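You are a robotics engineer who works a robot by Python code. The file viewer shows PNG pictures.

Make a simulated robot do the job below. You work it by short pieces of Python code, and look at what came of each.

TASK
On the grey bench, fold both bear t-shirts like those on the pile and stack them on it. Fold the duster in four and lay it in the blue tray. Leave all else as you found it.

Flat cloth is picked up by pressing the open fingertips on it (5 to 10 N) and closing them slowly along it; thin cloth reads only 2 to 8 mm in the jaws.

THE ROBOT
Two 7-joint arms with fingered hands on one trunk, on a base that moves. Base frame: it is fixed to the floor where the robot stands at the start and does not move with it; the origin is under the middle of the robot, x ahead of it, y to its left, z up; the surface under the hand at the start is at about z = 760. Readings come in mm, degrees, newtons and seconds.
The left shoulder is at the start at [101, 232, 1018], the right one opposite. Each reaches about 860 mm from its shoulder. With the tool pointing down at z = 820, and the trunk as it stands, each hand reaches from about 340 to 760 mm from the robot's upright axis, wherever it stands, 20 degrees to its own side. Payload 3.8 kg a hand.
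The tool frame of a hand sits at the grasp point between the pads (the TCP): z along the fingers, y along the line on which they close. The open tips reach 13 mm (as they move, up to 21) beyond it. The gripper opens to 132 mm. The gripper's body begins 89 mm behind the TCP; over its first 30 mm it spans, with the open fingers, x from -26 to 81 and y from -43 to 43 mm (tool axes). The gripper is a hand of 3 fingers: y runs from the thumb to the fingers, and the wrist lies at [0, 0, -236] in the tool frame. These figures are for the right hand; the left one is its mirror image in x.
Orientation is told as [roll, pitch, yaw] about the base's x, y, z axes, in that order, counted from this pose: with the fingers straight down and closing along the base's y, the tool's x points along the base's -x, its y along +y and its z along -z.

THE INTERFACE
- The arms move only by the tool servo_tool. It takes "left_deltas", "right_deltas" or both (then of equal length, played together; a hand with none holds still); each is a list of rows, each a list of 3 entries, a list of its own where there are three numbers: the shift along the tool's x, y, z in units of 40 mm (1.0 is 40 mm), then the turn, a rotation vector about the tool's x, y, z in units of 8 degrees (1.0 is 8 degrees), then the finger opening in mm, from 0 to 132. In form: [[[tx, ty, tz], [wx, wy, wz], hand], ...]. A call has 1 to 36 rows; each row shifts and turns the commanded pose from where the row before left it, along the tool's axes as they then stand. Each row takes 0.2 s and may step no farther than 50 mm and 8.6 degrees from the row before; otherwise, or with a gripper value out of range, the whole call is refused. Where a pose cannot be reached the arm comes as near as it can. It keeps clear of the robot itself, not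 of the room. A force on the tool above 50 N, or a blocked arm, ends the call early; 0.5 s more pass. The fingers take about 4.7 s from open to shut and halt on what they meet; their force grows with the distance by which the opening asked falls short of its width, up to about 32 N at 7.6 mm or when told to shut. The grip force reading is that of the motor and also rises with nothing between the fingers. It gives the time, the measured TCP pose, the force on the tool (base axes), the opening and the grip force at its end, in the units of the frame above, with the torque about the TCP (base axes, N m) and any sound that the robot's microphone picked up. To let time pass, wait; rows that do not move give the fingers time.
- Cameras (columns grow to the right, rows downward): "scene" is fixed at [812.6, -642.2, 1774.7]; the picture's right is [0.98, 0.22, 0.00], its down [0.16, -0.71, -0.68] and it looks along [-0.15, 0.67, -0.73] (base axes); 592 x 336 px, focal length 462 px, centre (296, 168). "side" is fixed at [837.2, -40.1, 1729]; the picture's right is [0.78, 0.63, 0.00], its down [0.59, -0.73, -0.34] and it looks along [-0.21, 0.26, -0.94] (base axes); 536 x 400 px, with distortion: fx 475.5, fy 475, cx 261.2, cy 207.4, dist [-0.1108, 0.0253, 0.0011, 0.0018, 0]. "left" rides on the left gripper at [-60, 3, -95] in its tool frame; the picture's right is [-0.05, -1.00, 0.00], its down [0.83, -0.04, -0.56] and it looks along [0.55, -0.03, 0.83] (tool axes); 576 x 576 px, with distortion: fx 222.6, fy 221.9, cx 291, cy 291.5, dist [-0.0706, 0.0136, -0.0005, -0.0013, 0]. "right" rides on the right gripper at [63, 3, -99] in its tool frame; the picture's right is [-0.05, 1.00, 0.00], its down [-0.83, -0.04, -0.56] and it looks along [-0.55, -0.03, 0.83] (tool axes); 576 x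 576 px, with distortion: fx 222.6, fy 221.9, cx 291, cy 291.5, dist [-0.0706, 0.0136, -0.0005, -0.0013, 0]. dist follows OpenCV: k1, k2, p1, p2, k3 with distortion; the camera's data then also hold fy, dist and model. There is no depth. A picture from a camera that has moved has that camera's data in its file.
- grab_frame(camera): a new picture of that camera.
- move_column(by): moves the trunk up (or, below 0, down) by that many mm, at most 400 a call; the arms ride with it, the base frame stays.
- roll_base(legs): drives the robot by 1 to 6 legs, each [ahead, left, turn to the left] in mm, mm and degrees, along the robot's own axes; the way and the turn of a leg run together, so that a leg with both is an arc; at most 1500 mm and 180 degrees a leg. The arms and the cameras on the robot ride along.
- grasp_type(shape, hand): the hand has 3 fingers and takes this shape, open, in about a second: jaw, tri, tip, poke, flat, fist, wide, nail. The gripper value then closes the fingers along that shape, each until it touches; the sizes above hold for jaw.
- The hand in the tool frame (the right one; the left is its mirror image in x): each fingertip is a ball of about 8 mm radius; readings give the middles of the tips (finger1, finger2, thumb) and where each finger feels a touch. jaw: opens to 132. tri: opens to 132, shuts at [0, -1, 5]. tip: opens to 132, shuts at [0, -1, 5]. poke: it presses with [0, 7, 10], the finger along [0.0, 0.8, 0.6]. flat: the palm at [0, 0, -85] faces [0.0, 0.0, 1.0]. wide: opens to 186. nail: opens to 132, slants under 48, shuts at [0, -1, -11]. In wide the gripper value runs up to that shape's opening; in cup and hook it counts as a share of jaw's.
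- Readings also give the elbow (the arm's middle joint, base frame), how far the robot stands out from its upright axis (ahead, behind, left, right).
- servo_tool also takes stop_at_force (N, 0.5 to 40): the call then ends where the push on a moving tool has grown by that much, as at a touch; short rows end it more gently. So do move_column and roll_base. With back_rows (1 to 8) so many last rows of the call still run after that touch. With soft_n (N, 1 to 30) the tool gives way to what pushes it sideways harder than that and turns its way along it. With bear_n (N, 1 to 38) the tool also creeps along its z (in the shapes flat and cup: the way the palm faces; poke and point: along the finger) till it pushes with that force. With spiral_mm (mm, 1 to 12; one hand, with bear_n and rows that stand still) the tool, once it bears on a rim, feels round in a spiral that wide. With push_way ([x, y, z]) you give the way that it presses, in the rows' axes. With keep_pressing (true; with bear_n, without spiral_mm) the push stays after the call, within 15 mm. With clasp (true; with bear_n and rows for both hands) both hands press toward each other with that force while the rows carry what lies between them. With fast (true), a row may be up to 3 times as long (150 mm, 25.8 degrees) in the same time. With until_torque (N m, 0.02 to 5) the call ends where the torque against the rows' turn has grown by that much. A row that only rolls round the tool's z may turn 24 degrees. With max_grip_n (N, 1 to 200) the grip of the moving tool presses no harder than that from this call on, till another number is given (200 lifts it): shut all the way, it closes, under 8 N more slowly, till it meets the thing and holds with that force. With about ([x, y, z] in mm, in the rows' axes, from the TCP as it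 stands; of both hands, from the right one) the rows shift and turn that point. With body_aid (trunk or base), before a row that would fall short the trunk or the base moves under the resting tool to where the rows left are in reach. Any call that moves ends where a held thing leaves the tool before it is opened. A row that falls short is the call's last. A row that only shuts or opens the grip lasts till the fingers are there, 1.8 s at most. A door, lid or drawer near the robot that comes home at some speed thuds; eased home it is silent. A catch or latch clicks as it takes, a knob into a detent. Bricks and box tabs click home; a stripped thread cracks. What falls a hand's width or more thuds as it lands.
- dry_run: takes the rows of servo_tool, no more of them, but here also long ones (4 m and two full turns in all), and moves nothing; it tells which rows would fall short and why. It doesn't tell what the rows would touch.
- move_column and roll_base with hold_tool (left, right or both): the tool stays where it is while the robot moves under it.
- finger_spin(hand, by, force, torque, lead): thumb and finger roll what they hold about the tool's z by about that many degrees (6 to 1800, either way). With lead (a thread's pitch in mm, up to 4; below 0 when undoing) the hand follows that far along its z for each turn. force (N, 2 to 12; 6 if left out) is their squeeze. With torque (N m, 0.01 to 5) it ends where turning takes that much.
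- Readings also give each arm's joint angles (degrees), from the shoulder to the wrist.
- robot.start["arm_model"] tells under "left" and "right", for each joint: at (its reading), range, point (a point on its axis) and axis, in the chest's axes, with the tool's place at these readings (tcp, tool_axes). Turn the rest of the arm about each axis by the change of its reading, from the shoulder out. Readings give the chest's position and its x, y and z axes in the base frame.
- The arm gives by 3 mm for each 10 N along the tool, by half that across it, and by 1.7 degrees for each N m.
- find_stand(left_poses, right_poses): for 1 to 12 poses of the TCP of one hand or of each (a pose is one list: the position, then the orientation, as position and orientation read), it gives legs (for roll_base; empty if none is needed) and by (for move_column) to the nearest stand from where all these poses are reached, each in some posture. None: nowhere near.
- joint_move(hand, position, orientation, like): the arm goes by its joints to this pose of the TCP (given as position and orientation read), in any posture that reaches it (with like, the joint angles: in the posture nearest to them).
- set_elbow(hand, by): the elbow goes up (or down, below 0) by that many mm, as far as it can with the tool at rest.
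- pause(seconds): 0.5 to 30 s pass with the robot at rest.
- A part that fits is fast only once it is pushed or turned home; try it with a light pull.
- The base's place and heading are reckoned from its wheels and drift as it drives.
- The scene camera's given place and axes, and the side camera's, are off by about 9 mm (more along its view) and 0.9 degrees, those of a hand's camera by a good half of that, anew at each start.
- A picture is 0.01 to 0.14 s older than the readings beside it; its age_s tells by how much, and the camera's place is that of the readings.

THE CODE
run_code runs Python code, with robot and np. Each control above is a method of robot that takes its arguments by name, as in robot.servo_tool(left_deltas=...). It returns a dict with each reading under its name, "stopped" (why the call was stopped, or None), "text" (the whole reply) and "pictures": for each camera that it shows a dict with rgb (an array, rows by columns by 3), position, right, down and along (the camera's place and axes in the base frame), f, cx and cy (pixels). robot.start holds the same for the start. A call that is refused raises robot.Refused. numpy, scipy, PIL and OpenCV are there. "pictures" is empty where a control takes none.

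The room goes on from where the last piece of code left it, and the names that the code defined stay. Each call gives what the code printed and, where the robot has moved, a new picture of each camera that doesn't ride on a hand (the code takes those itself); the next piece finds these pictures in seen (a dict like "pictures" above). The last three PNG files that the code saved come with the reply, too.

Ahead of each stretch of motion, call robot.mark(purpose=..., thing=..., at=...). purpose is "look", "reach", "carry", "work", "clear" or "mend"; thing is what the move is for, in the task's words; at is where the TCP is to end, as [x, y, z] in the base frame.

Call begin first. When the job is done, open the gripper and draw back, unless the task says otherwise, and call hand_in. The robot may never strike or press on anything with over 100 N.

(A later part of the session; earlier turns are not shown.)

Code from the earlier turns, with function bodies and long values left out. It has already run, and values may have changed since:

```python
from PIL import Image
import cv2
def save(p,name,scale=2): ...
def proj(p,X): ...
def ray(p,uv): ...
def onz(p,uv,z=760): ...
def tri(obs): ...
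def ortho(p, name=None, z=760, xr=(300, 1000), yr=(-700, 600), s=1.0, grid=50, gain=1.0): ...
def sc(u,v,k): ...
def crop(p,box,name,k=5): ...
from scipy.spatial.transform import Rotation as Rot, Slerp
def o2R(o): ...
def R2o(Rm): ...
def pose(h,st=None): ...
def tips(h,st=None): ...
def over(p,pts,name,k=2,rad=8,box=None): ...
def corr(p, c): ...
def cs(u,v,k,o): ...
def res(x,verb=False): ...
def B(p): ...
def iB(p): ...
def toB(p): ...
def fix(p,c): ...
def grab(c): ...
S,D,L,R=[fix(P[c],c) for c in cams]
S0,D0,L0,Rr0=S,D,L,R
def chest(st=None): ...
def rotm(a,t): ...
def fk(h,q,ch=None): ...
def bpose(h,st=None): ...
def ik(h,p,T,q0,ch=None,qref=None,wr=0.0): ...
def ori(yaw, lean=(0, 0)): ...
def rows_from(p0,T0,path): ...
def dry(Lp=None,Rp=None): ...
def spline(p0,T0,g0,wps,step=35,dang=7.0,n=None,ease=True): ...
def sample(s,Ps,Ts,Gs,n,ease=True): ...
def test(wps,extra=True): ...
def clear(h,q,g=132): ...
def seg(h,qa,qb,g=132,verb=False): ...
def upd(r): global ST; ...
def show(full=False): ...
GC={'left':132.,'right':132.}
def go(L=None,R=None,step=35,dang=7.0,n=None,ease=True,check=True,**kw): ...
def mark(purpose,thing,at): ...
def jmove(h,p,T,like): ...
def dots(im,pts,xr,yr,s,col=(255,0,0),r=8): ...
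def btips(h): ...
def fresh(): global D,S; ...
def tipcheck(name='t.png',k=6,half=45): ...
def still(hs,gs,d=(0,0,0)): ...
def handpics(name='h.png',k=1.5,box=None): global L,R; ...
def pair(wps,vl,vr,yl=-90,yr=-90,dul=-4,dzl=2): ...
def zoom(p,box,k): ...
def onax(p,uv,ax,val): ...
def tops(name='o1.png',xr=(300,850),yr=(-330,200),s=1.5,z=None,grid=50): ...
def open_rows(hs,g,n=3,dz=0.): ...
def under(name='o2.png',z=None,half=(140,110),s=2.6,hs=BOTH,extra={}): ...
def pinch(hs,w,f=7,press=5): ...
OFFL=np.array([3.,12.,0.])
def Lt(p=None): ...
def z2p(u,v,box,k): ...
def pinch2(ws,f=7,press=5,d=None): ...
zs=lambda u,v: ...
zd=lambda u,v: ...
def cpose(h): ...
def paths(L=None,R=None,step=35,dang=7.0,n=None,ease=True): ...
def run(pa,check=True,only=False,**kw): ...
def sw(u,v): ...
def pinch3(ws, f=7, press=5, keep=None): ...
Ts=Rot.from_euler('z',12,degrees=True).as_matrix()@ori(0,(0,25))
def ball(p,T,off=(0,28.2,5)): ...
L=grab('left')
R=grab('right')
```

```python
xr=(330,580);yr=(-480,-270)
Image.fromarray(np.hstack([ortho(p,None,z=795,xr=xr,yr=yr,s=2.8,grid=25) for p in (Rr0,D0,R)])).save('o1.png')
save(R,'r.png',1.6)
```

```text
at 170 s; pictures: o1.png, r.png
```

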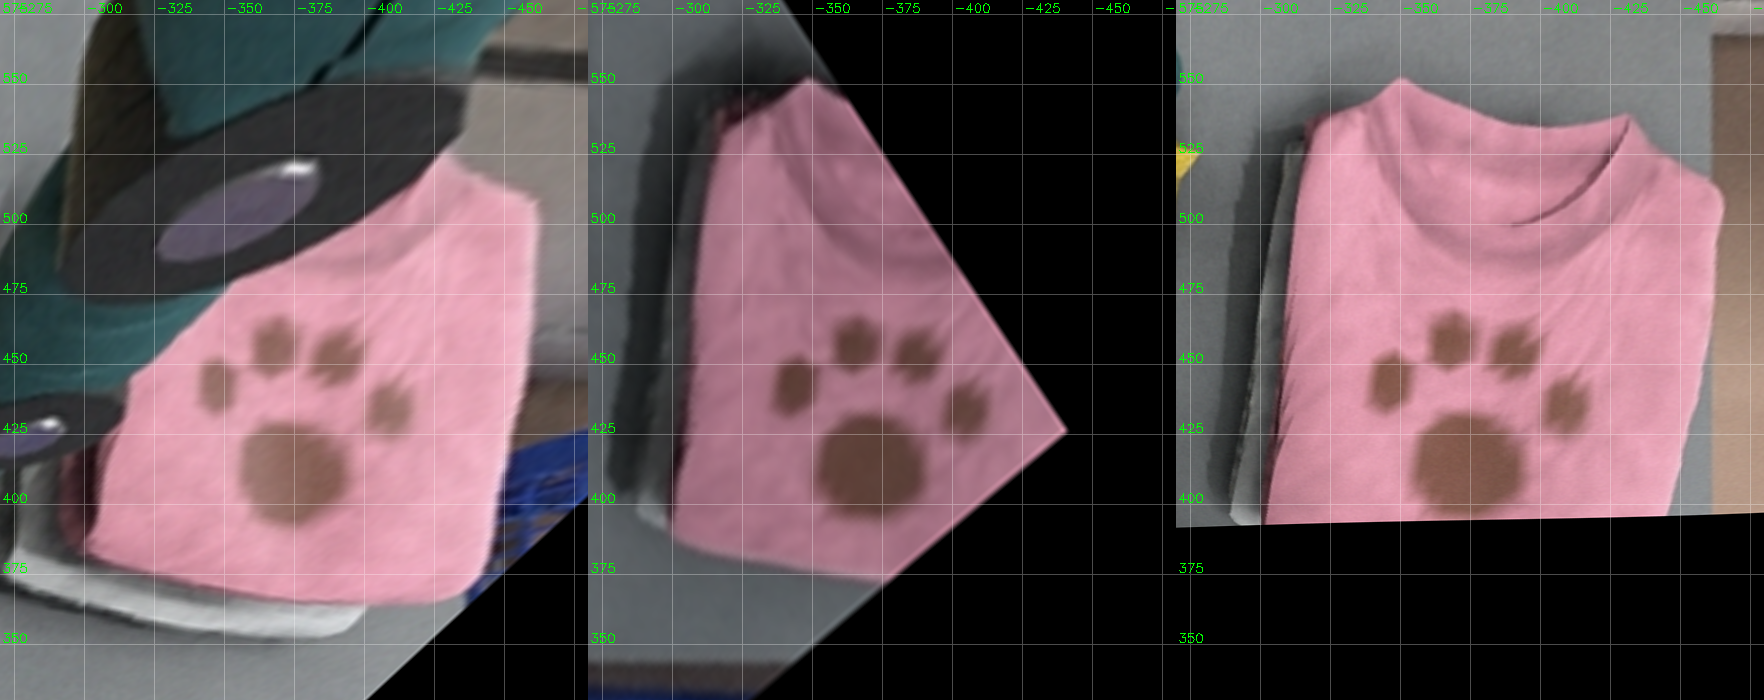

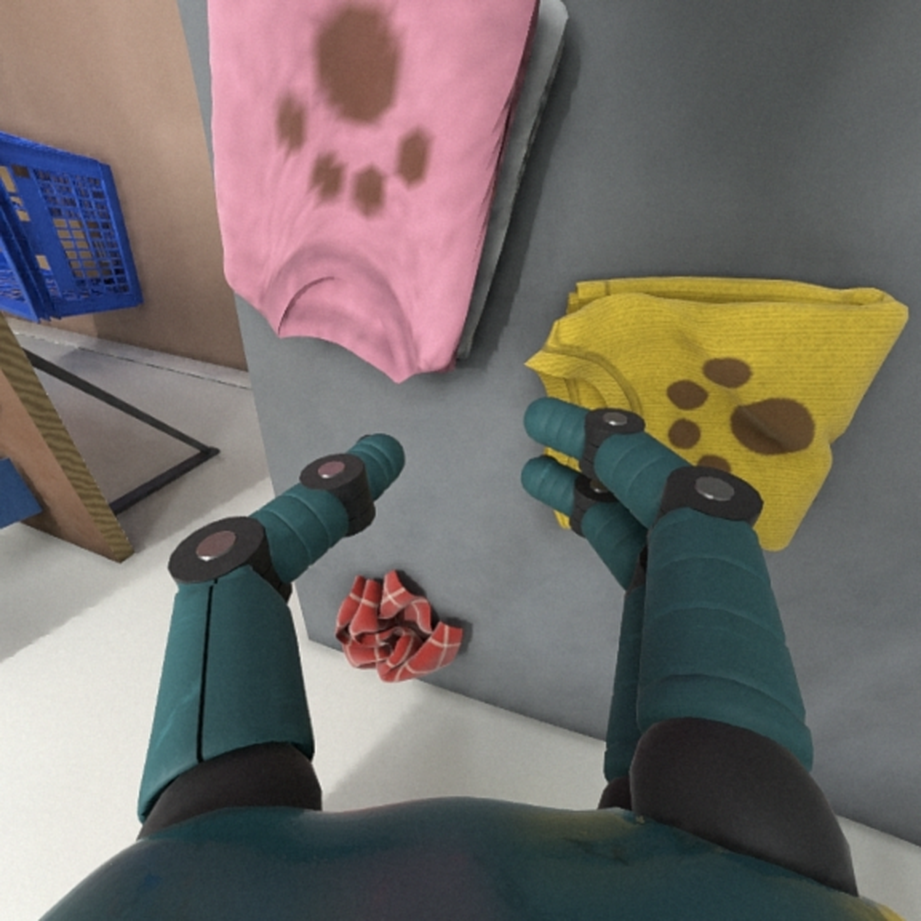

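```python
def oriz(yaw,lean_y=0,lean_x=0):
    # lean in the hand's own frame: lean_y>0 tips the wrist toward the fingers' side
    return Rot.from_euler('z',yaw,degrees=True).as_matrix()@ori(0,(lean_x,lean_y))
Tp=oriz(9,30)
mark('reach','yellow bear t-shirt',(534,-122,792))
pf=np.array([530.5,-96,774.])
go(R=[(ball((528,-170,865),oriz(9,22),(0,30,5)),oriz(9,22),44),(ball(pf+[0,4,45],Tp,(0,30,5)),Tp,44),(ball(pf+[0,0,3],Tp,(0,30,5)),Tp,44)],step=26)
show(); print(btips('right').round(0)); R=grab('right'); save(R,'r.png',1.7)
```

```text
NOT RUN: right hand would fall short: row 10, 11 (row 10: the arm would meet the other arm; short by 21.0 mm and 0.0 degrees; the last pose is in reach with the trunk moved by -50.0 mm; with body_aid the robot looks for a place from which the rows are in reach)
right fingertips at the last pose, as now bent (base frame): [[527.0, -36.0, 778.0], [550.0, -30.0, 777.0], [552.0, -80.0, 807.0]]
Traceback (most recent call last):
  File "code71", line 8, in <module>
    go(R=[(ball((528,-170,865),oriz(9,22),(0,30,5)),oriz(9,22),44),(ball(pf+[0,4,45],Tp,(0,30,5)),Tp,44),(ball(pf+[0,0,3],Tp,(0,30,5)),Tp,44)],step=26)
    ~~^^^^^^^^^^^^^^^^^^^^^^^^^^^^^^^^^^^^^^^^^^^^^^^^^^^^^^^^^^^^^^^^^^^^^^^^^^^^^^^^^^^^^^^^^^^^^^^^^^^^^^^^^^^^^^^^^^^^^^^^^^^^^^^^^^^^^^^^^^^^^^^^^
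  File "code13", line 34, in go
    return run(paths(L,R,step,dang,n,ease),check,**kw)
  File "code41", line 23, in run
    print('NOT RUN:',t[:700]); raise RuntimeError('short')
                               ^^^^^^^^^^^^^^^^^^^^^^^^^^^
RuntimeError: short
at 170 s; pictures: scene, side
```

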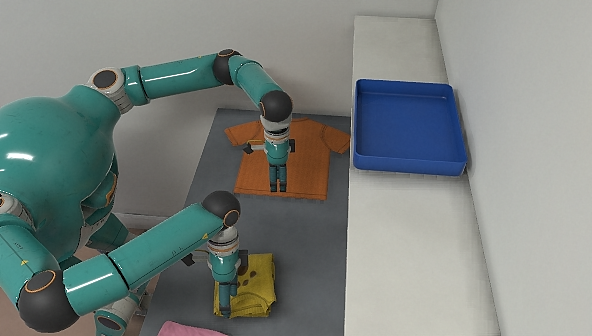

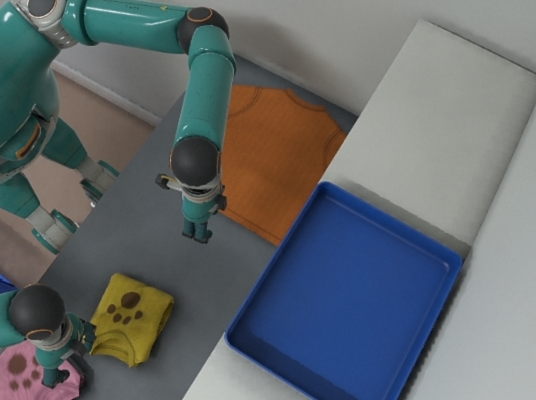

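```python
go(L=[((640,90,885),ori(-140),30),((680,115,870),ori(-105),30),((693,118,855),ori(-90),30)],
   R=[(ball((528,-170,865),oriz(9,22),(0,30,5)),oriz(9,22),44),(ball(pf+[0,4,45],Tp,(0,30,5)),Tp,44),(ball(pf+[0,0,3],Tp,(0,30,5)),Tp,44)],step=26)
show(); print(btips('right').round(0)); R=grab('right'); save(R,'r.png',1.7)
```

```text
left [693.4 117.4 855.6] yaw -89.9 lean [-0.3 -0.1] open 29.2 gf 0.1 F [-0.3  0.2  0.2] q [120.  49. -68.  54.  89. -99.  39.] el [ 446.  280. 1044.]
right [ 533.3 -119.1  795.6] yaw 9.0 lean [-4.3 29.5] open 43.0 gf 0.1 F [0.5 0.  0.2] q [ 132.   31.  -96.   83.   91. -100.  -28.] el [ 390. -263. 1077.]
stopped None t 173.1 chest [53.9, 0.2, 1009.1]
[[ 517.  -99.  776.]
 [ 541.  -95.  776.]
 [ 538. -148.  807.]]
at 173 s; pictures: scene, side, r.png
```

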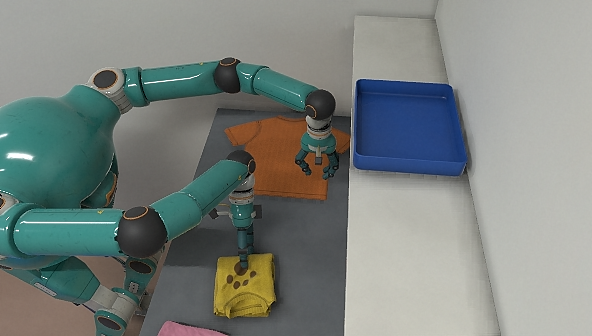

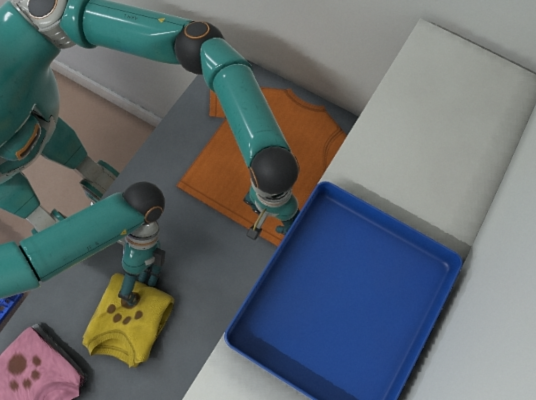

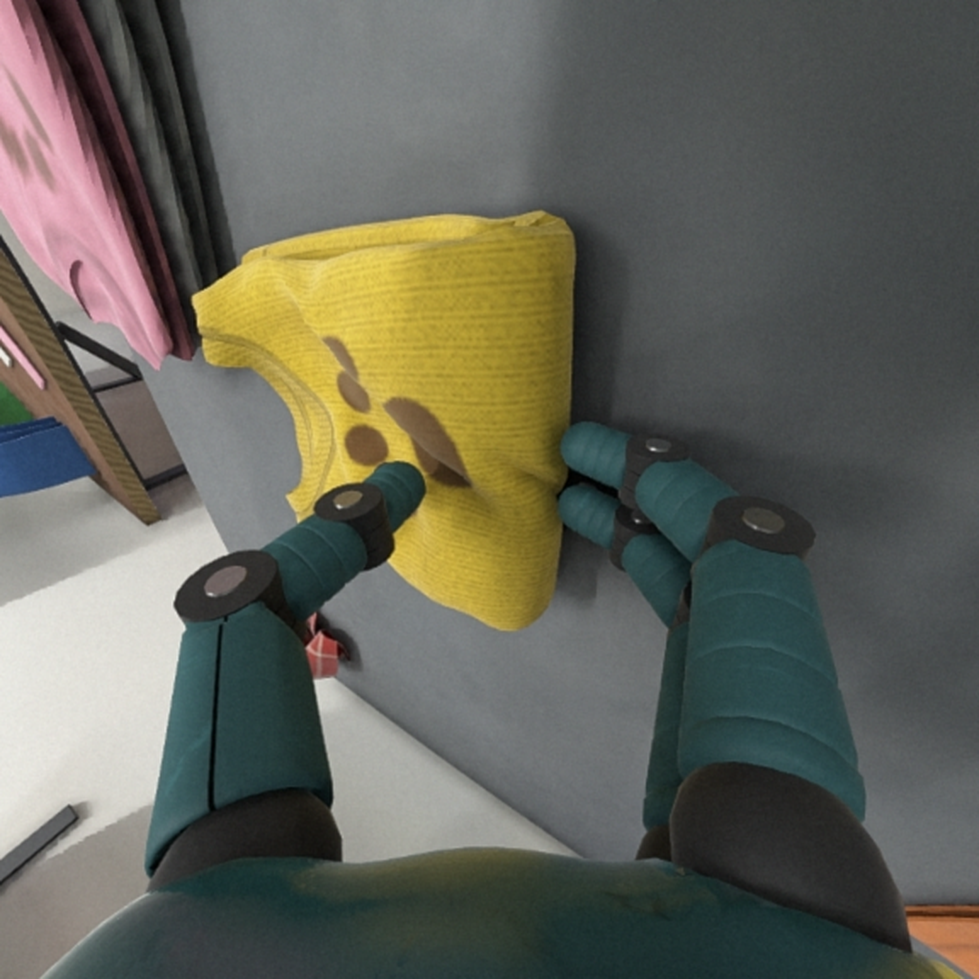

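```python
Tp=oriz(9,15)
go(R=[(ball((531,-96,772),Tp,(0,30,5)),Tp,44)],step=10,dang=4)
T=bpose('right')[1]; rows=[[[0,0,0],[0,0,0],44.]]*3
for g in (40,36,32,28,24,20,16,12): rows.append([[float(a) for a in T.T@np.array([0,0,-0.5])/40],[0,0,0],float(g)])
rows+=[[[0,0,0],[0,0,0],0.]]*2
r=upd(robot.servo_tool(right_deltas=rows,bear_n=5)); GC['right']=0
show(); print(btips('right').round(0)); R=grab('right'); save(R,'r.png',1.7)
```

```text
left [692.9 117.6 855.7] yaw -90.0 lean [-0.2 -0. ] open 29.2 gf 0.0 F [-0.3  0.   0.1] q [121.  50. -70.  55.  91. -98.  39.] el [ 445.  279. 1048.]
right [ 536.3 -124.8  774.1] yaw 9.0 lean [-2.7 14.7] open 0.0 gf 32.6 F [0.4 2.1 4.5] q [128.  40. -92.  88.  92. -90. -31.] el [ 383. -320. 1064.]
stopped None t 182.6 chest [53.7, 0.3, 1008.6]
[[ 524. -125.  768.]
 [ 547. -119.  769.]
 [ 536. -135.  773.]]
at 183 s; pictures: scene, side, r.png
```

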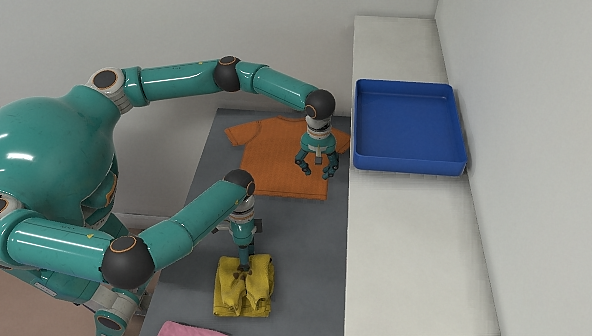

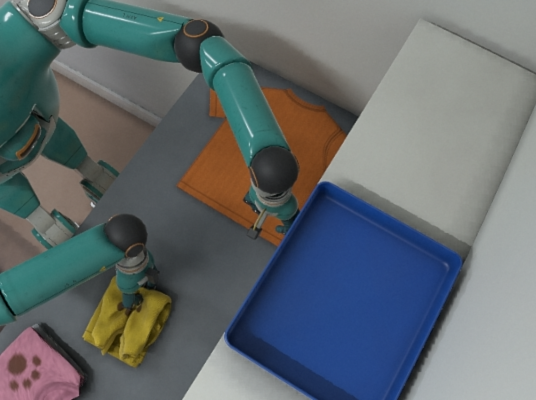

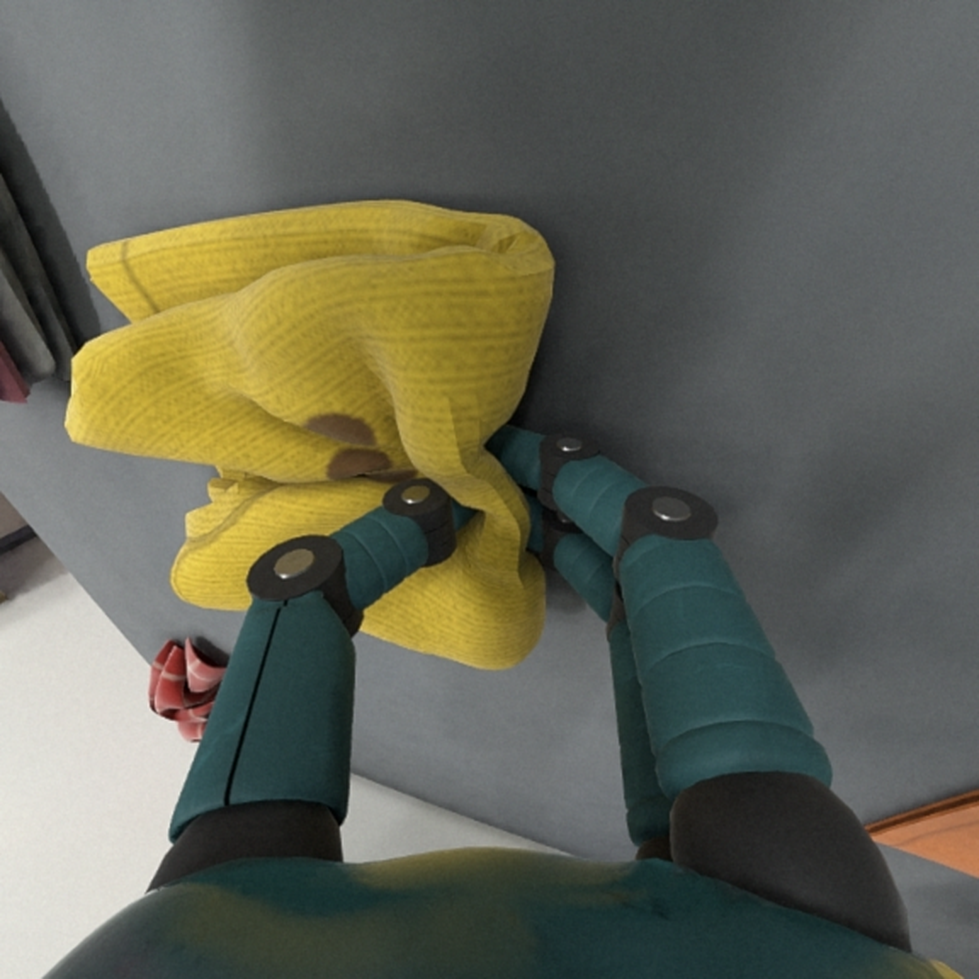

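```python
mark('mend','yellow bear t-shirt',(500,-135,860))
T=bpose('right')[1]; rows=[]
for g in (14,20,26,32,38,44): rows.append([[float(a) for a in T.T@np.array([0,0,0.9])/40],[0,0,0],float(g)])
r=upd(robot.servo_tool(right_deltas=rows)); GC['right']=44
go(R=[((533,-118,815),oriz(9,15),44),((470,-120,860),oriz(9,10,-10),36)],step=20)
show(); R=grab('right'); save(R,'r.png',1.7); fresh(); tops(xr=(380,700),yr=(-320,-40),s=3,z=785)
```

```text
left [693.3 117.4 855.2] yaw -90.0 lean [-0.2 -0. ] open 29.2 gf 0.1 F [-0.1  0.4  0.2] q [121.  50. -70.  55.  91. -98.  39.] el [ 445.  279. 1048.]
right [ 468.9 -119.   859.5] yaw 8.3 lean [-11.3   8.3] open 36.8 gf 0.1 F [ 0.5 -0.3  0.4] q [135.  53. -85. 113.  94. -90. -17.] el [ 352. -374. 1117.]
stopped None t 187.6 chest [54.0, 0.1, 1008.7]
at 188 s; pictures: scene, side, r.png, o1.png
```

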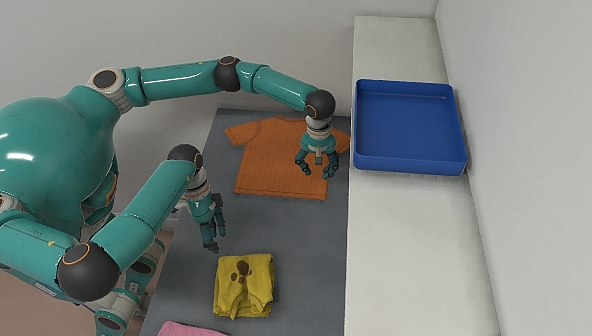

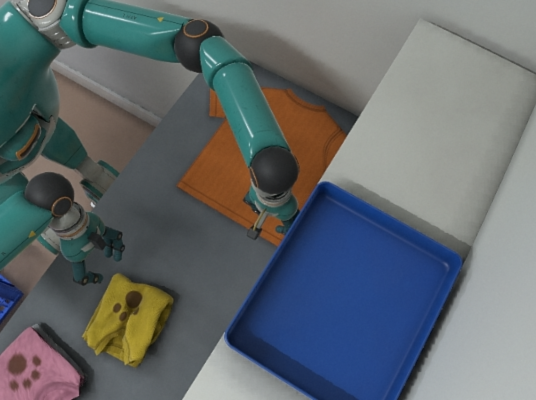

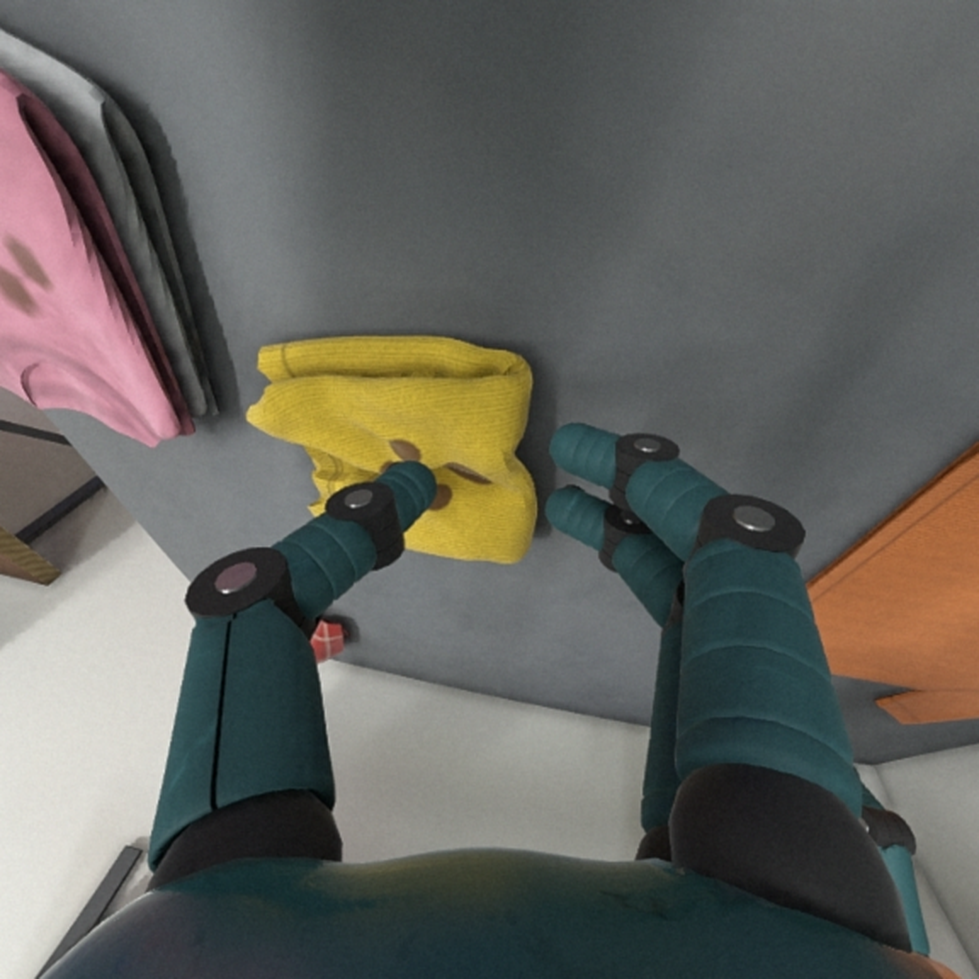

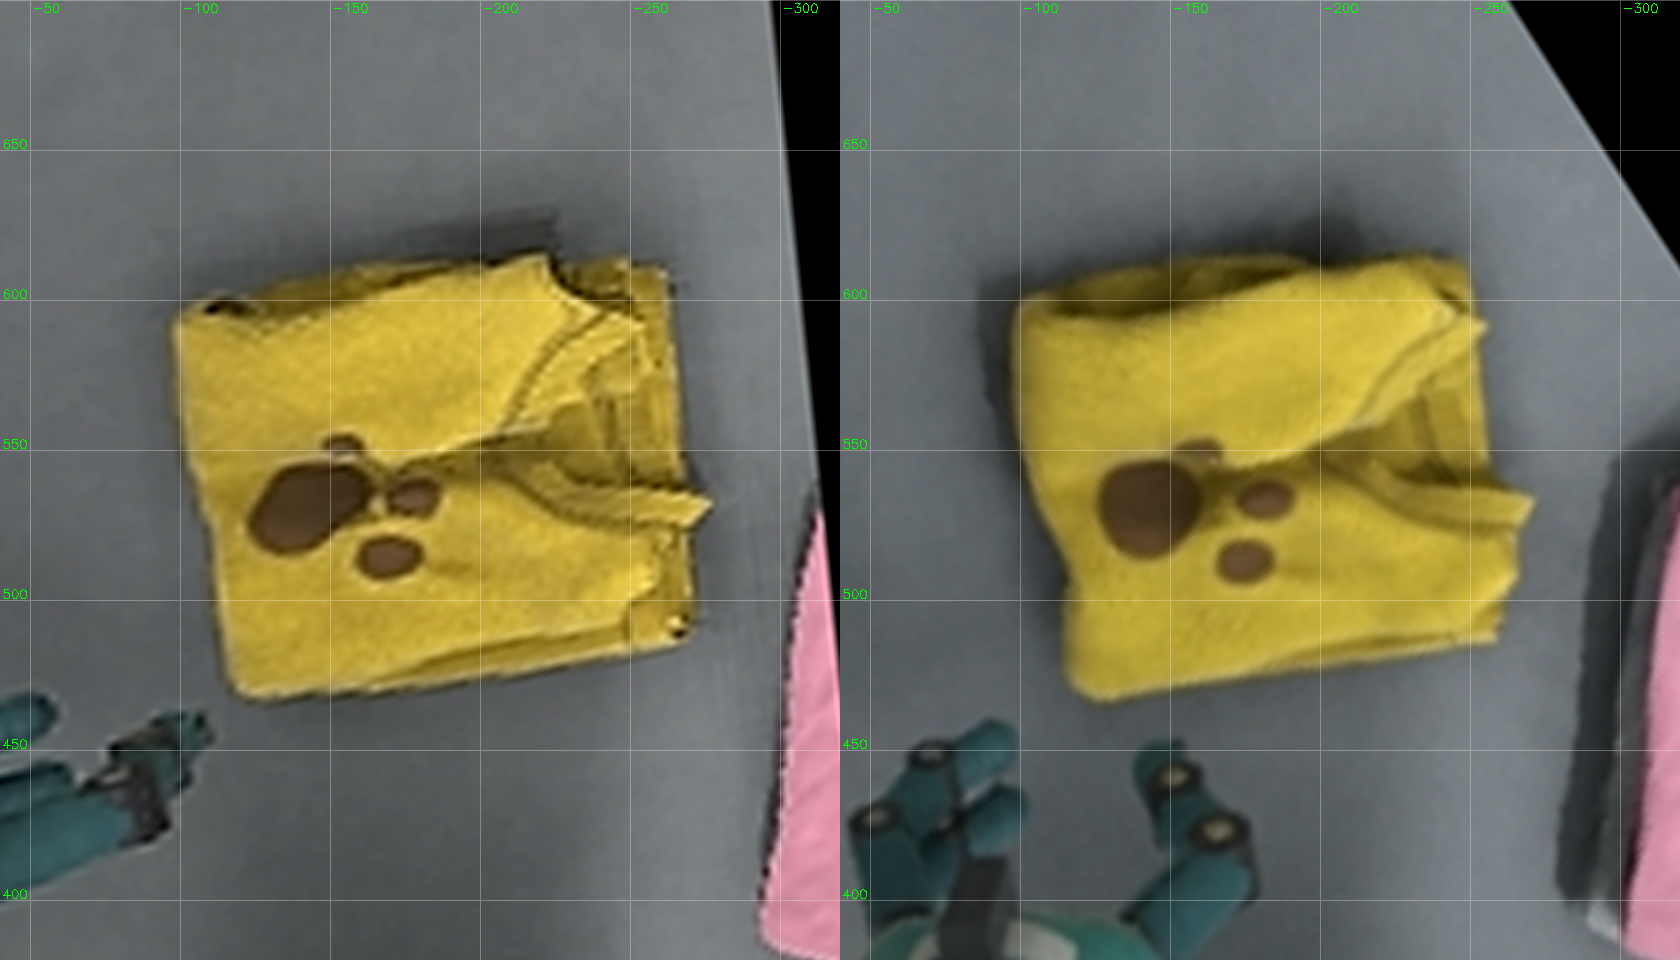

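```python
show()
fresh()
import inspect
```

```text
left [693.3 117.4 855.2] yaw -90.0 lean [-0.2 -0. ] open 29.2 gf 0.1 F [-0.1  0.4  0.2] q [121.  50. -70.  55.  91. -98.  39.] el [ 445.  279. 1048.]
right [ 468.9 -119.   859.5] yaw 8.3 lean [-11.3   8.3] open 36.8 gf 0.1 F [ 0.5 -0.3  0.4] q [135.  53. -85. 113.  94. -90. -17.] el [ 352. -374. 1117.]
stopped None t 187.6 chest [54.0, 0.1, 1008.7]
at 188 s; pictures: none, as the robot has not moved
```

```python
tops('o1.png',xr=(320,720),yr=(-500,0),s=1.9,z=788)
handpics('h.png',1.5)
Image.fromarray(np.hstack([cv2.resize(np.asarray(S['rgb']).astype(np.uint8),None,fx=1.7,fy=1.7,interpolation=cv2.INTER_CUBIC)[:571],cv2.resize(np.asarray(D['rgb']).astype(np.uint8),None,fx=1.43,fy=1.43,interpolation=cv2.INTER_CUBIC)[:571]])).save('sd.png')
```

```text
at 188 s; pictures: o1.png, h.png, sd.png
```

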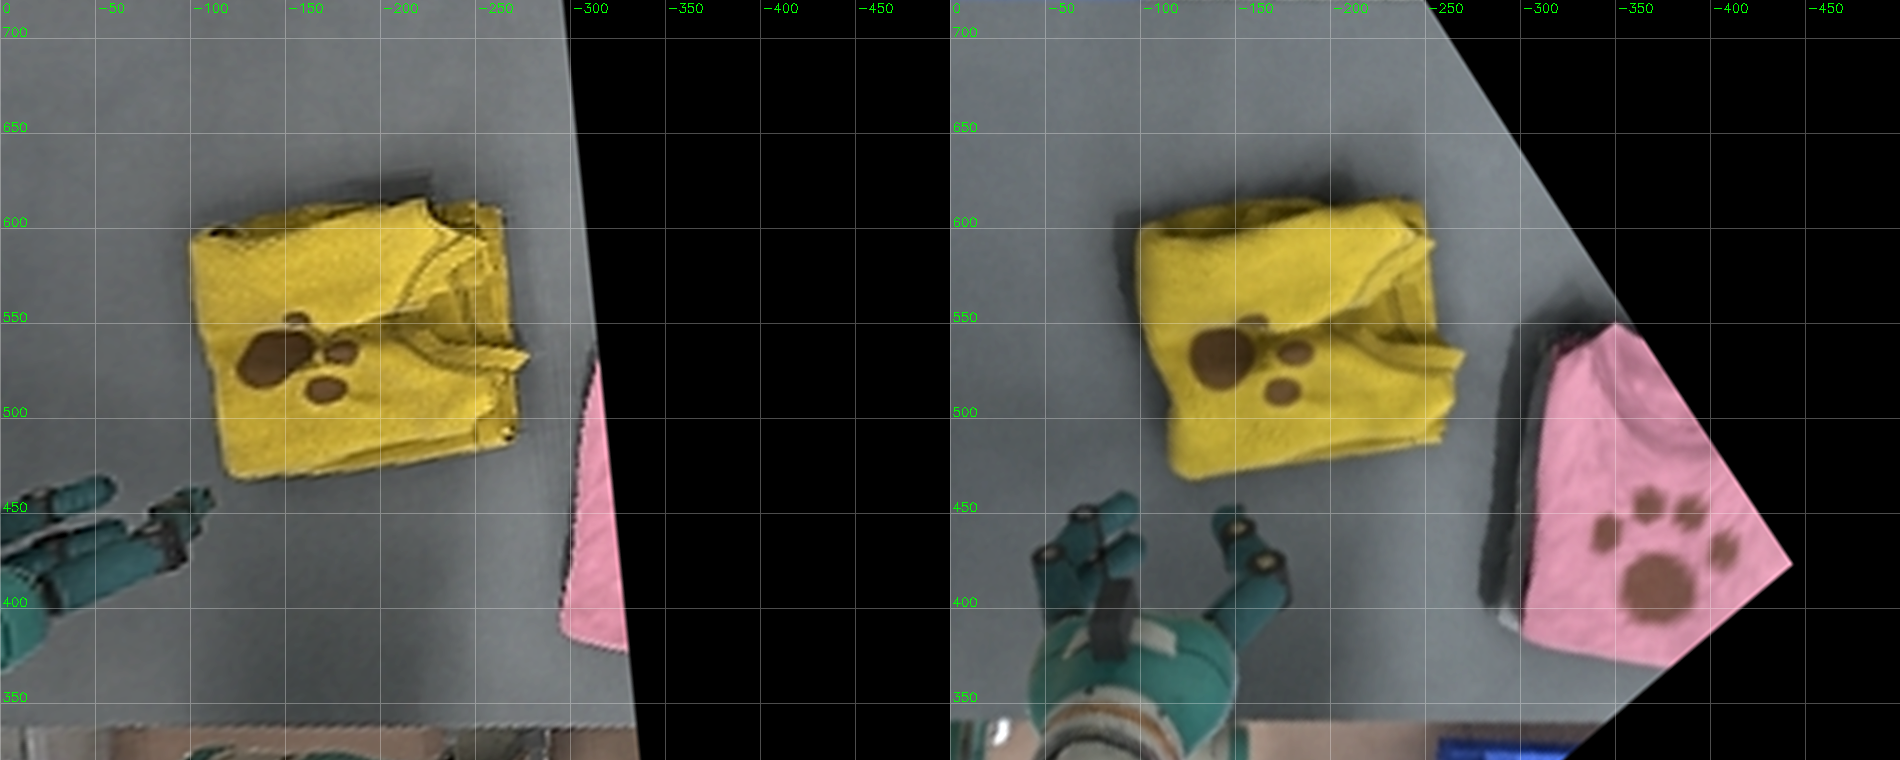

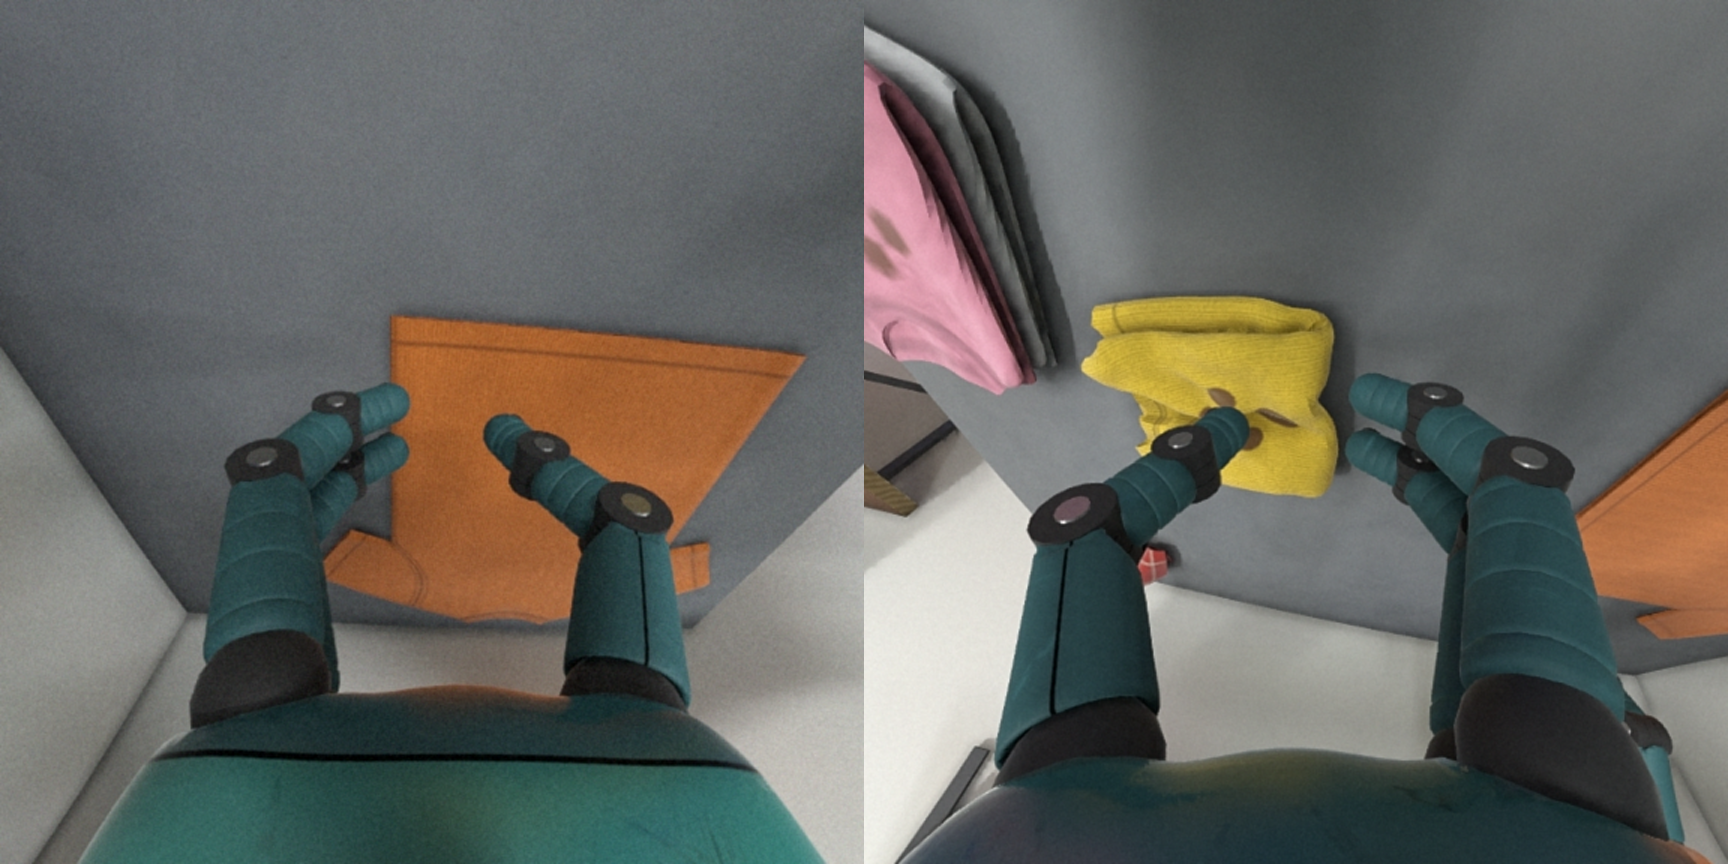

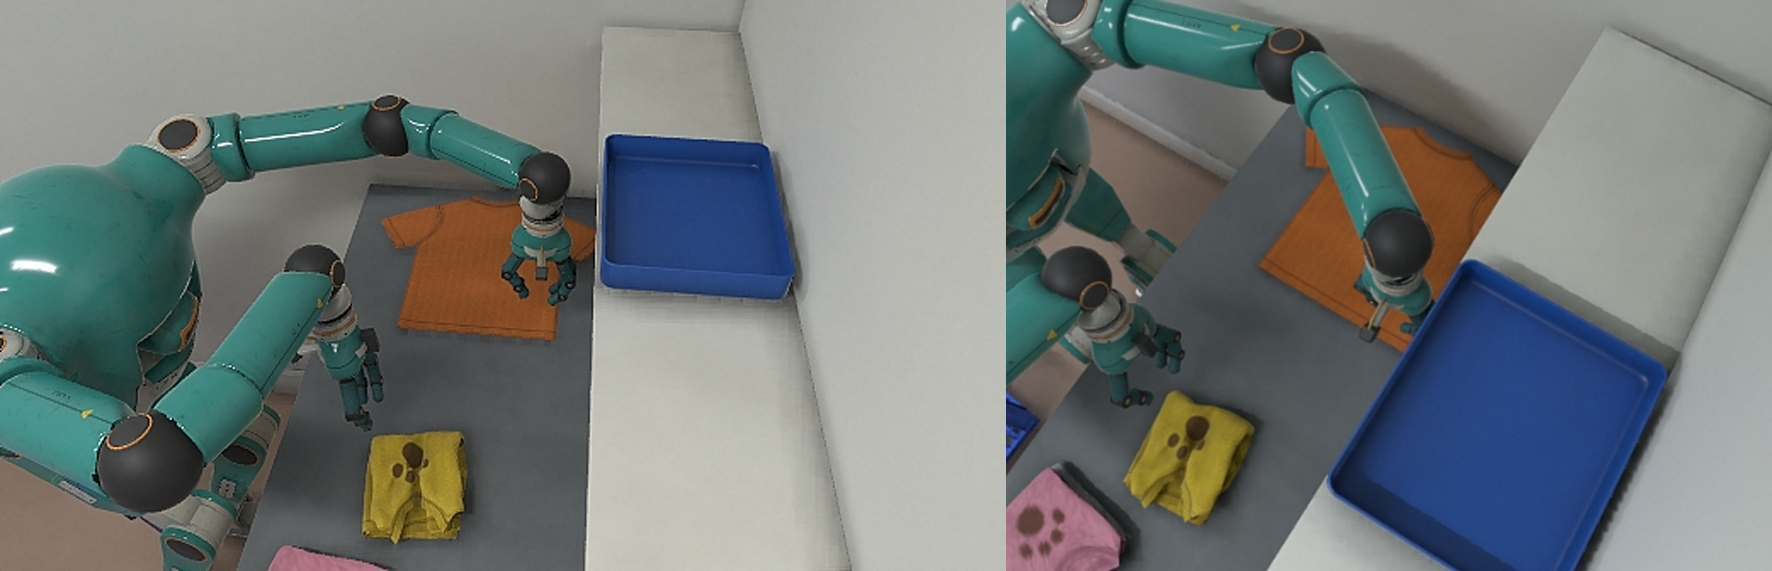

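```python
def hv(deg): return np.array([np.cos(np.radians(deg)),np.sin(np.radians(deg)),0.])
def pk(head,out,latL,latR):
    a=hv(head); e=hv(head+90)
    lL=(-a*out+e*latL)[:2]; lR=(-a*out-e*latR)[:2]
    return ori(head-90,lL),ori(head+90,lR)
TL,TR=pk(-81,30,8,12)
a=hv(-81); e=hv(9)
eR=np.array([487,-116.,0]); eL=np.array([582,-99.,0])-np.array(OFFL)
w=30
pR=ball(eR-a*10+[0,0,773],TR,(0,w/2+8,5)); pL=ball(eL-a*10+[0,0,771],TL,(0,-(w/2+9),4))
print(pL,pR,np.linalg.norm(pL-pR))
up=np.array([0,0,1.])
for out,ll,lr in [(30,20,5),(20,20,5),(10,20,5),(10,25,0),(0,20,5)]:
    TL2,TR2=pk(-7,out,ll,lr)
    TLm,TRm=pk(-44,15,12,8)
    TLh,TRh=pk(-7,5,20,5)
    c=np.array([388,-373,815.]); e2=hv(83); sp=52
    cm=np.array([535,-270,985.]); em=hv(46)
    ch=np.array([535,-391,970.])
    print(out,ll,lr,dry([(pL+up*20,TL,30),(pL,TL,30),(cm+em*sp-OFFL,TLm,0),(ch+e2*sp-OFFL,TLh,0),(c+e2*sp-OFFL,TL2,0)],[(pR+up*20,TR,30),(pR,TR,30),(cm-em*sp,TRm,0),(ch-e2*sp,TRh,0),(c-e2*sp,TR2,0)])[:900]);print()
```

```text
[ 581.74659553 -119.47109915  786.38724572] [ 485.97192058 -123.70414008  788.64033352] 95.89464740770173
30 20 5 left hand would fall short: row 4 (row 4: the arm is stretched; short by 68.0 mm and 22.0 degrees; another posture of the arm reaches the last pose; with body_aid the robot looks for a place from which the rows are in reach)

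20 20 5 left hand would fall short: row 4 (row 4: the arm is stretched; short by 68.0 mm and 22.0 degrees; another posture of the arm reaches the last pose; with body_aid the robot looks for a place from which the rows are in reach)

10 20 5 left hand would fall short: row 4 (row 4: the arm is stretched; short by 68.0 mm and 22.0 degrees; another posture of the arm reaches the last pose; with body_aid the robot looks for a place from which the rows are in reach)

10 25 0 left hand would fall short: row 4 (row 4: the arm is stretched; short by 68.0 mm and 22.0 degrees; another posture of the arm reaches the last pose; with body_aid the robot looks for a place from which the rows are in reach)

0 20 5 left hand would fall short: row 4, 5 (row 4: the arm is stretched; short by 68.0 mm and 22.0 degrees; the last pose is in reach with the trunk moved by 50.0 mm; with body_aid the robot looks for a place from which the rows are in reach)
at 188 s; pictures: scene, side
```

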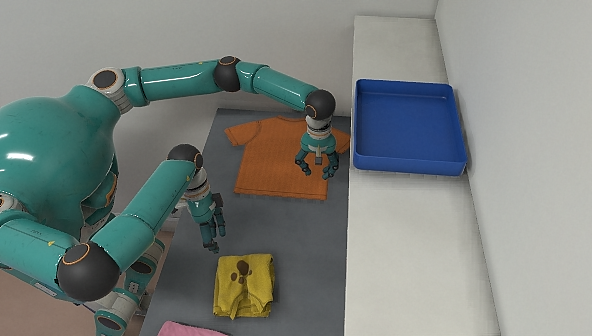

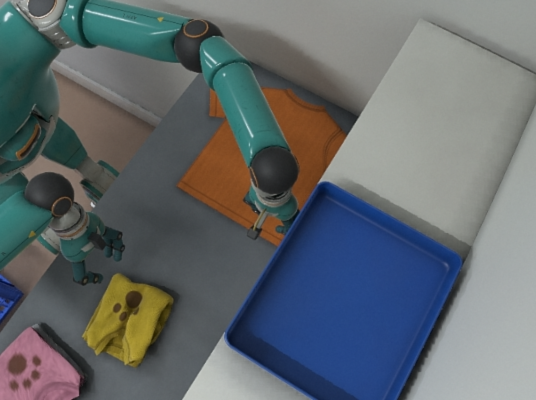

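```python
for out,ll,lr,oh,llh in [(30,20,5,28,25),(20,20,5,28,25),(25,25,0,25,25),(25,15,5,30,20)]:
    TL2,TR2=pk(-7,out,ll,lr)
    TLm,TRm=pk(-44,25,15,5)
    TLh,TRh=pk(-7,oh,llh,0)
    c=np.array([388,-373,815.]); e2=hv(83); sp=52
    cm=np.array([535,-270,985.]); em=hv(46)
    ch=np.array([535,-391,970.])
    print(out,ll,lr,dry([(pL+up*20,TL,30),(pL,TL,30),(cm+em*sp-OFFL,TLm,0),(ch+e2*sp-OFFL,TLh,0),(c+e2*sp-OFFL,TL2,0)],[(pR+up*20,TR,30),(pR,TR,30),(cm-em*sp,TRm,0),(ch-e2*sp,TRh,0),(c-e2*sp,TR2,0)])[:900]);print()
```

```text
30 20 5 every row is in reach

20 20 5 every row is in reach

25 25 0 every row is in reach

25 15 5 every row is in reach

at 188 s; pictures: scene, side
```

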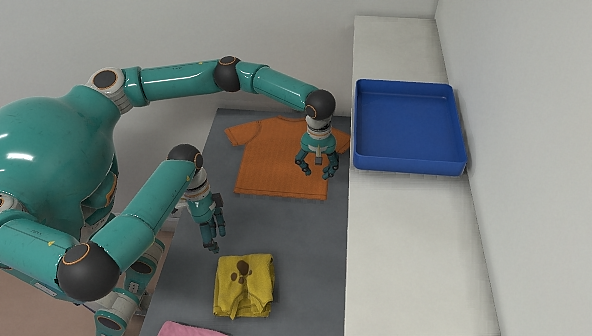

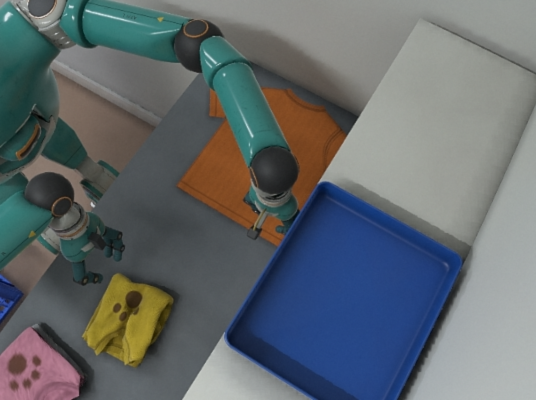

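```python
mark('reach','yellow bear t-shirt',pR)
go(L=[(np.array([625,-30,850.]),ori(-145,(2,20)),30),(pL+up*20,TL,30)],R=[(pR+up*50,TR,32),(pR+up*20,TR,30)])
show(); handpics('h.png',1.5); fresh(); under('o2.png',z=780,half=(110,110),s=3.2)
print(btips('left'),btips('right'))
```

```text
left [ 580.8 -118.6  805.4] yaw -168.8 lean [ 3.2 30.5] open 29.2 gf 0.1 F [0.  0.2 0. ] q [107.  42. -59.  79.  95. -73. -16.] el [447. 258. 967.]
right [ 486.5 -124.2  808.4] yaw 5.7 lean [-15.7  27.4] open 29.6 gf 0.1 F [0.6 0.  0.1] q [136.  38. -96. 107.  85. -98. -10.] el [ 380. -297. 1102.]
stopped None t 191.0 chest [53.9, -0.0, 1008.7]
[[ 572.237494   -140.96180256  812.85425052]
 [ 596.30682009 -138.35310199  810.5450899 ]
 [ 576.441577    -99.75922282  790.25064219]] [[ 474.55561963 -109.27323806  790.61496866]
 [ 497.68981098 -104.32337539  795.21149457]
 [ 488.4358226  -146.53194423  816.43625405]]
at 191 s; pictures: scene, side, h.png, o2.png
```

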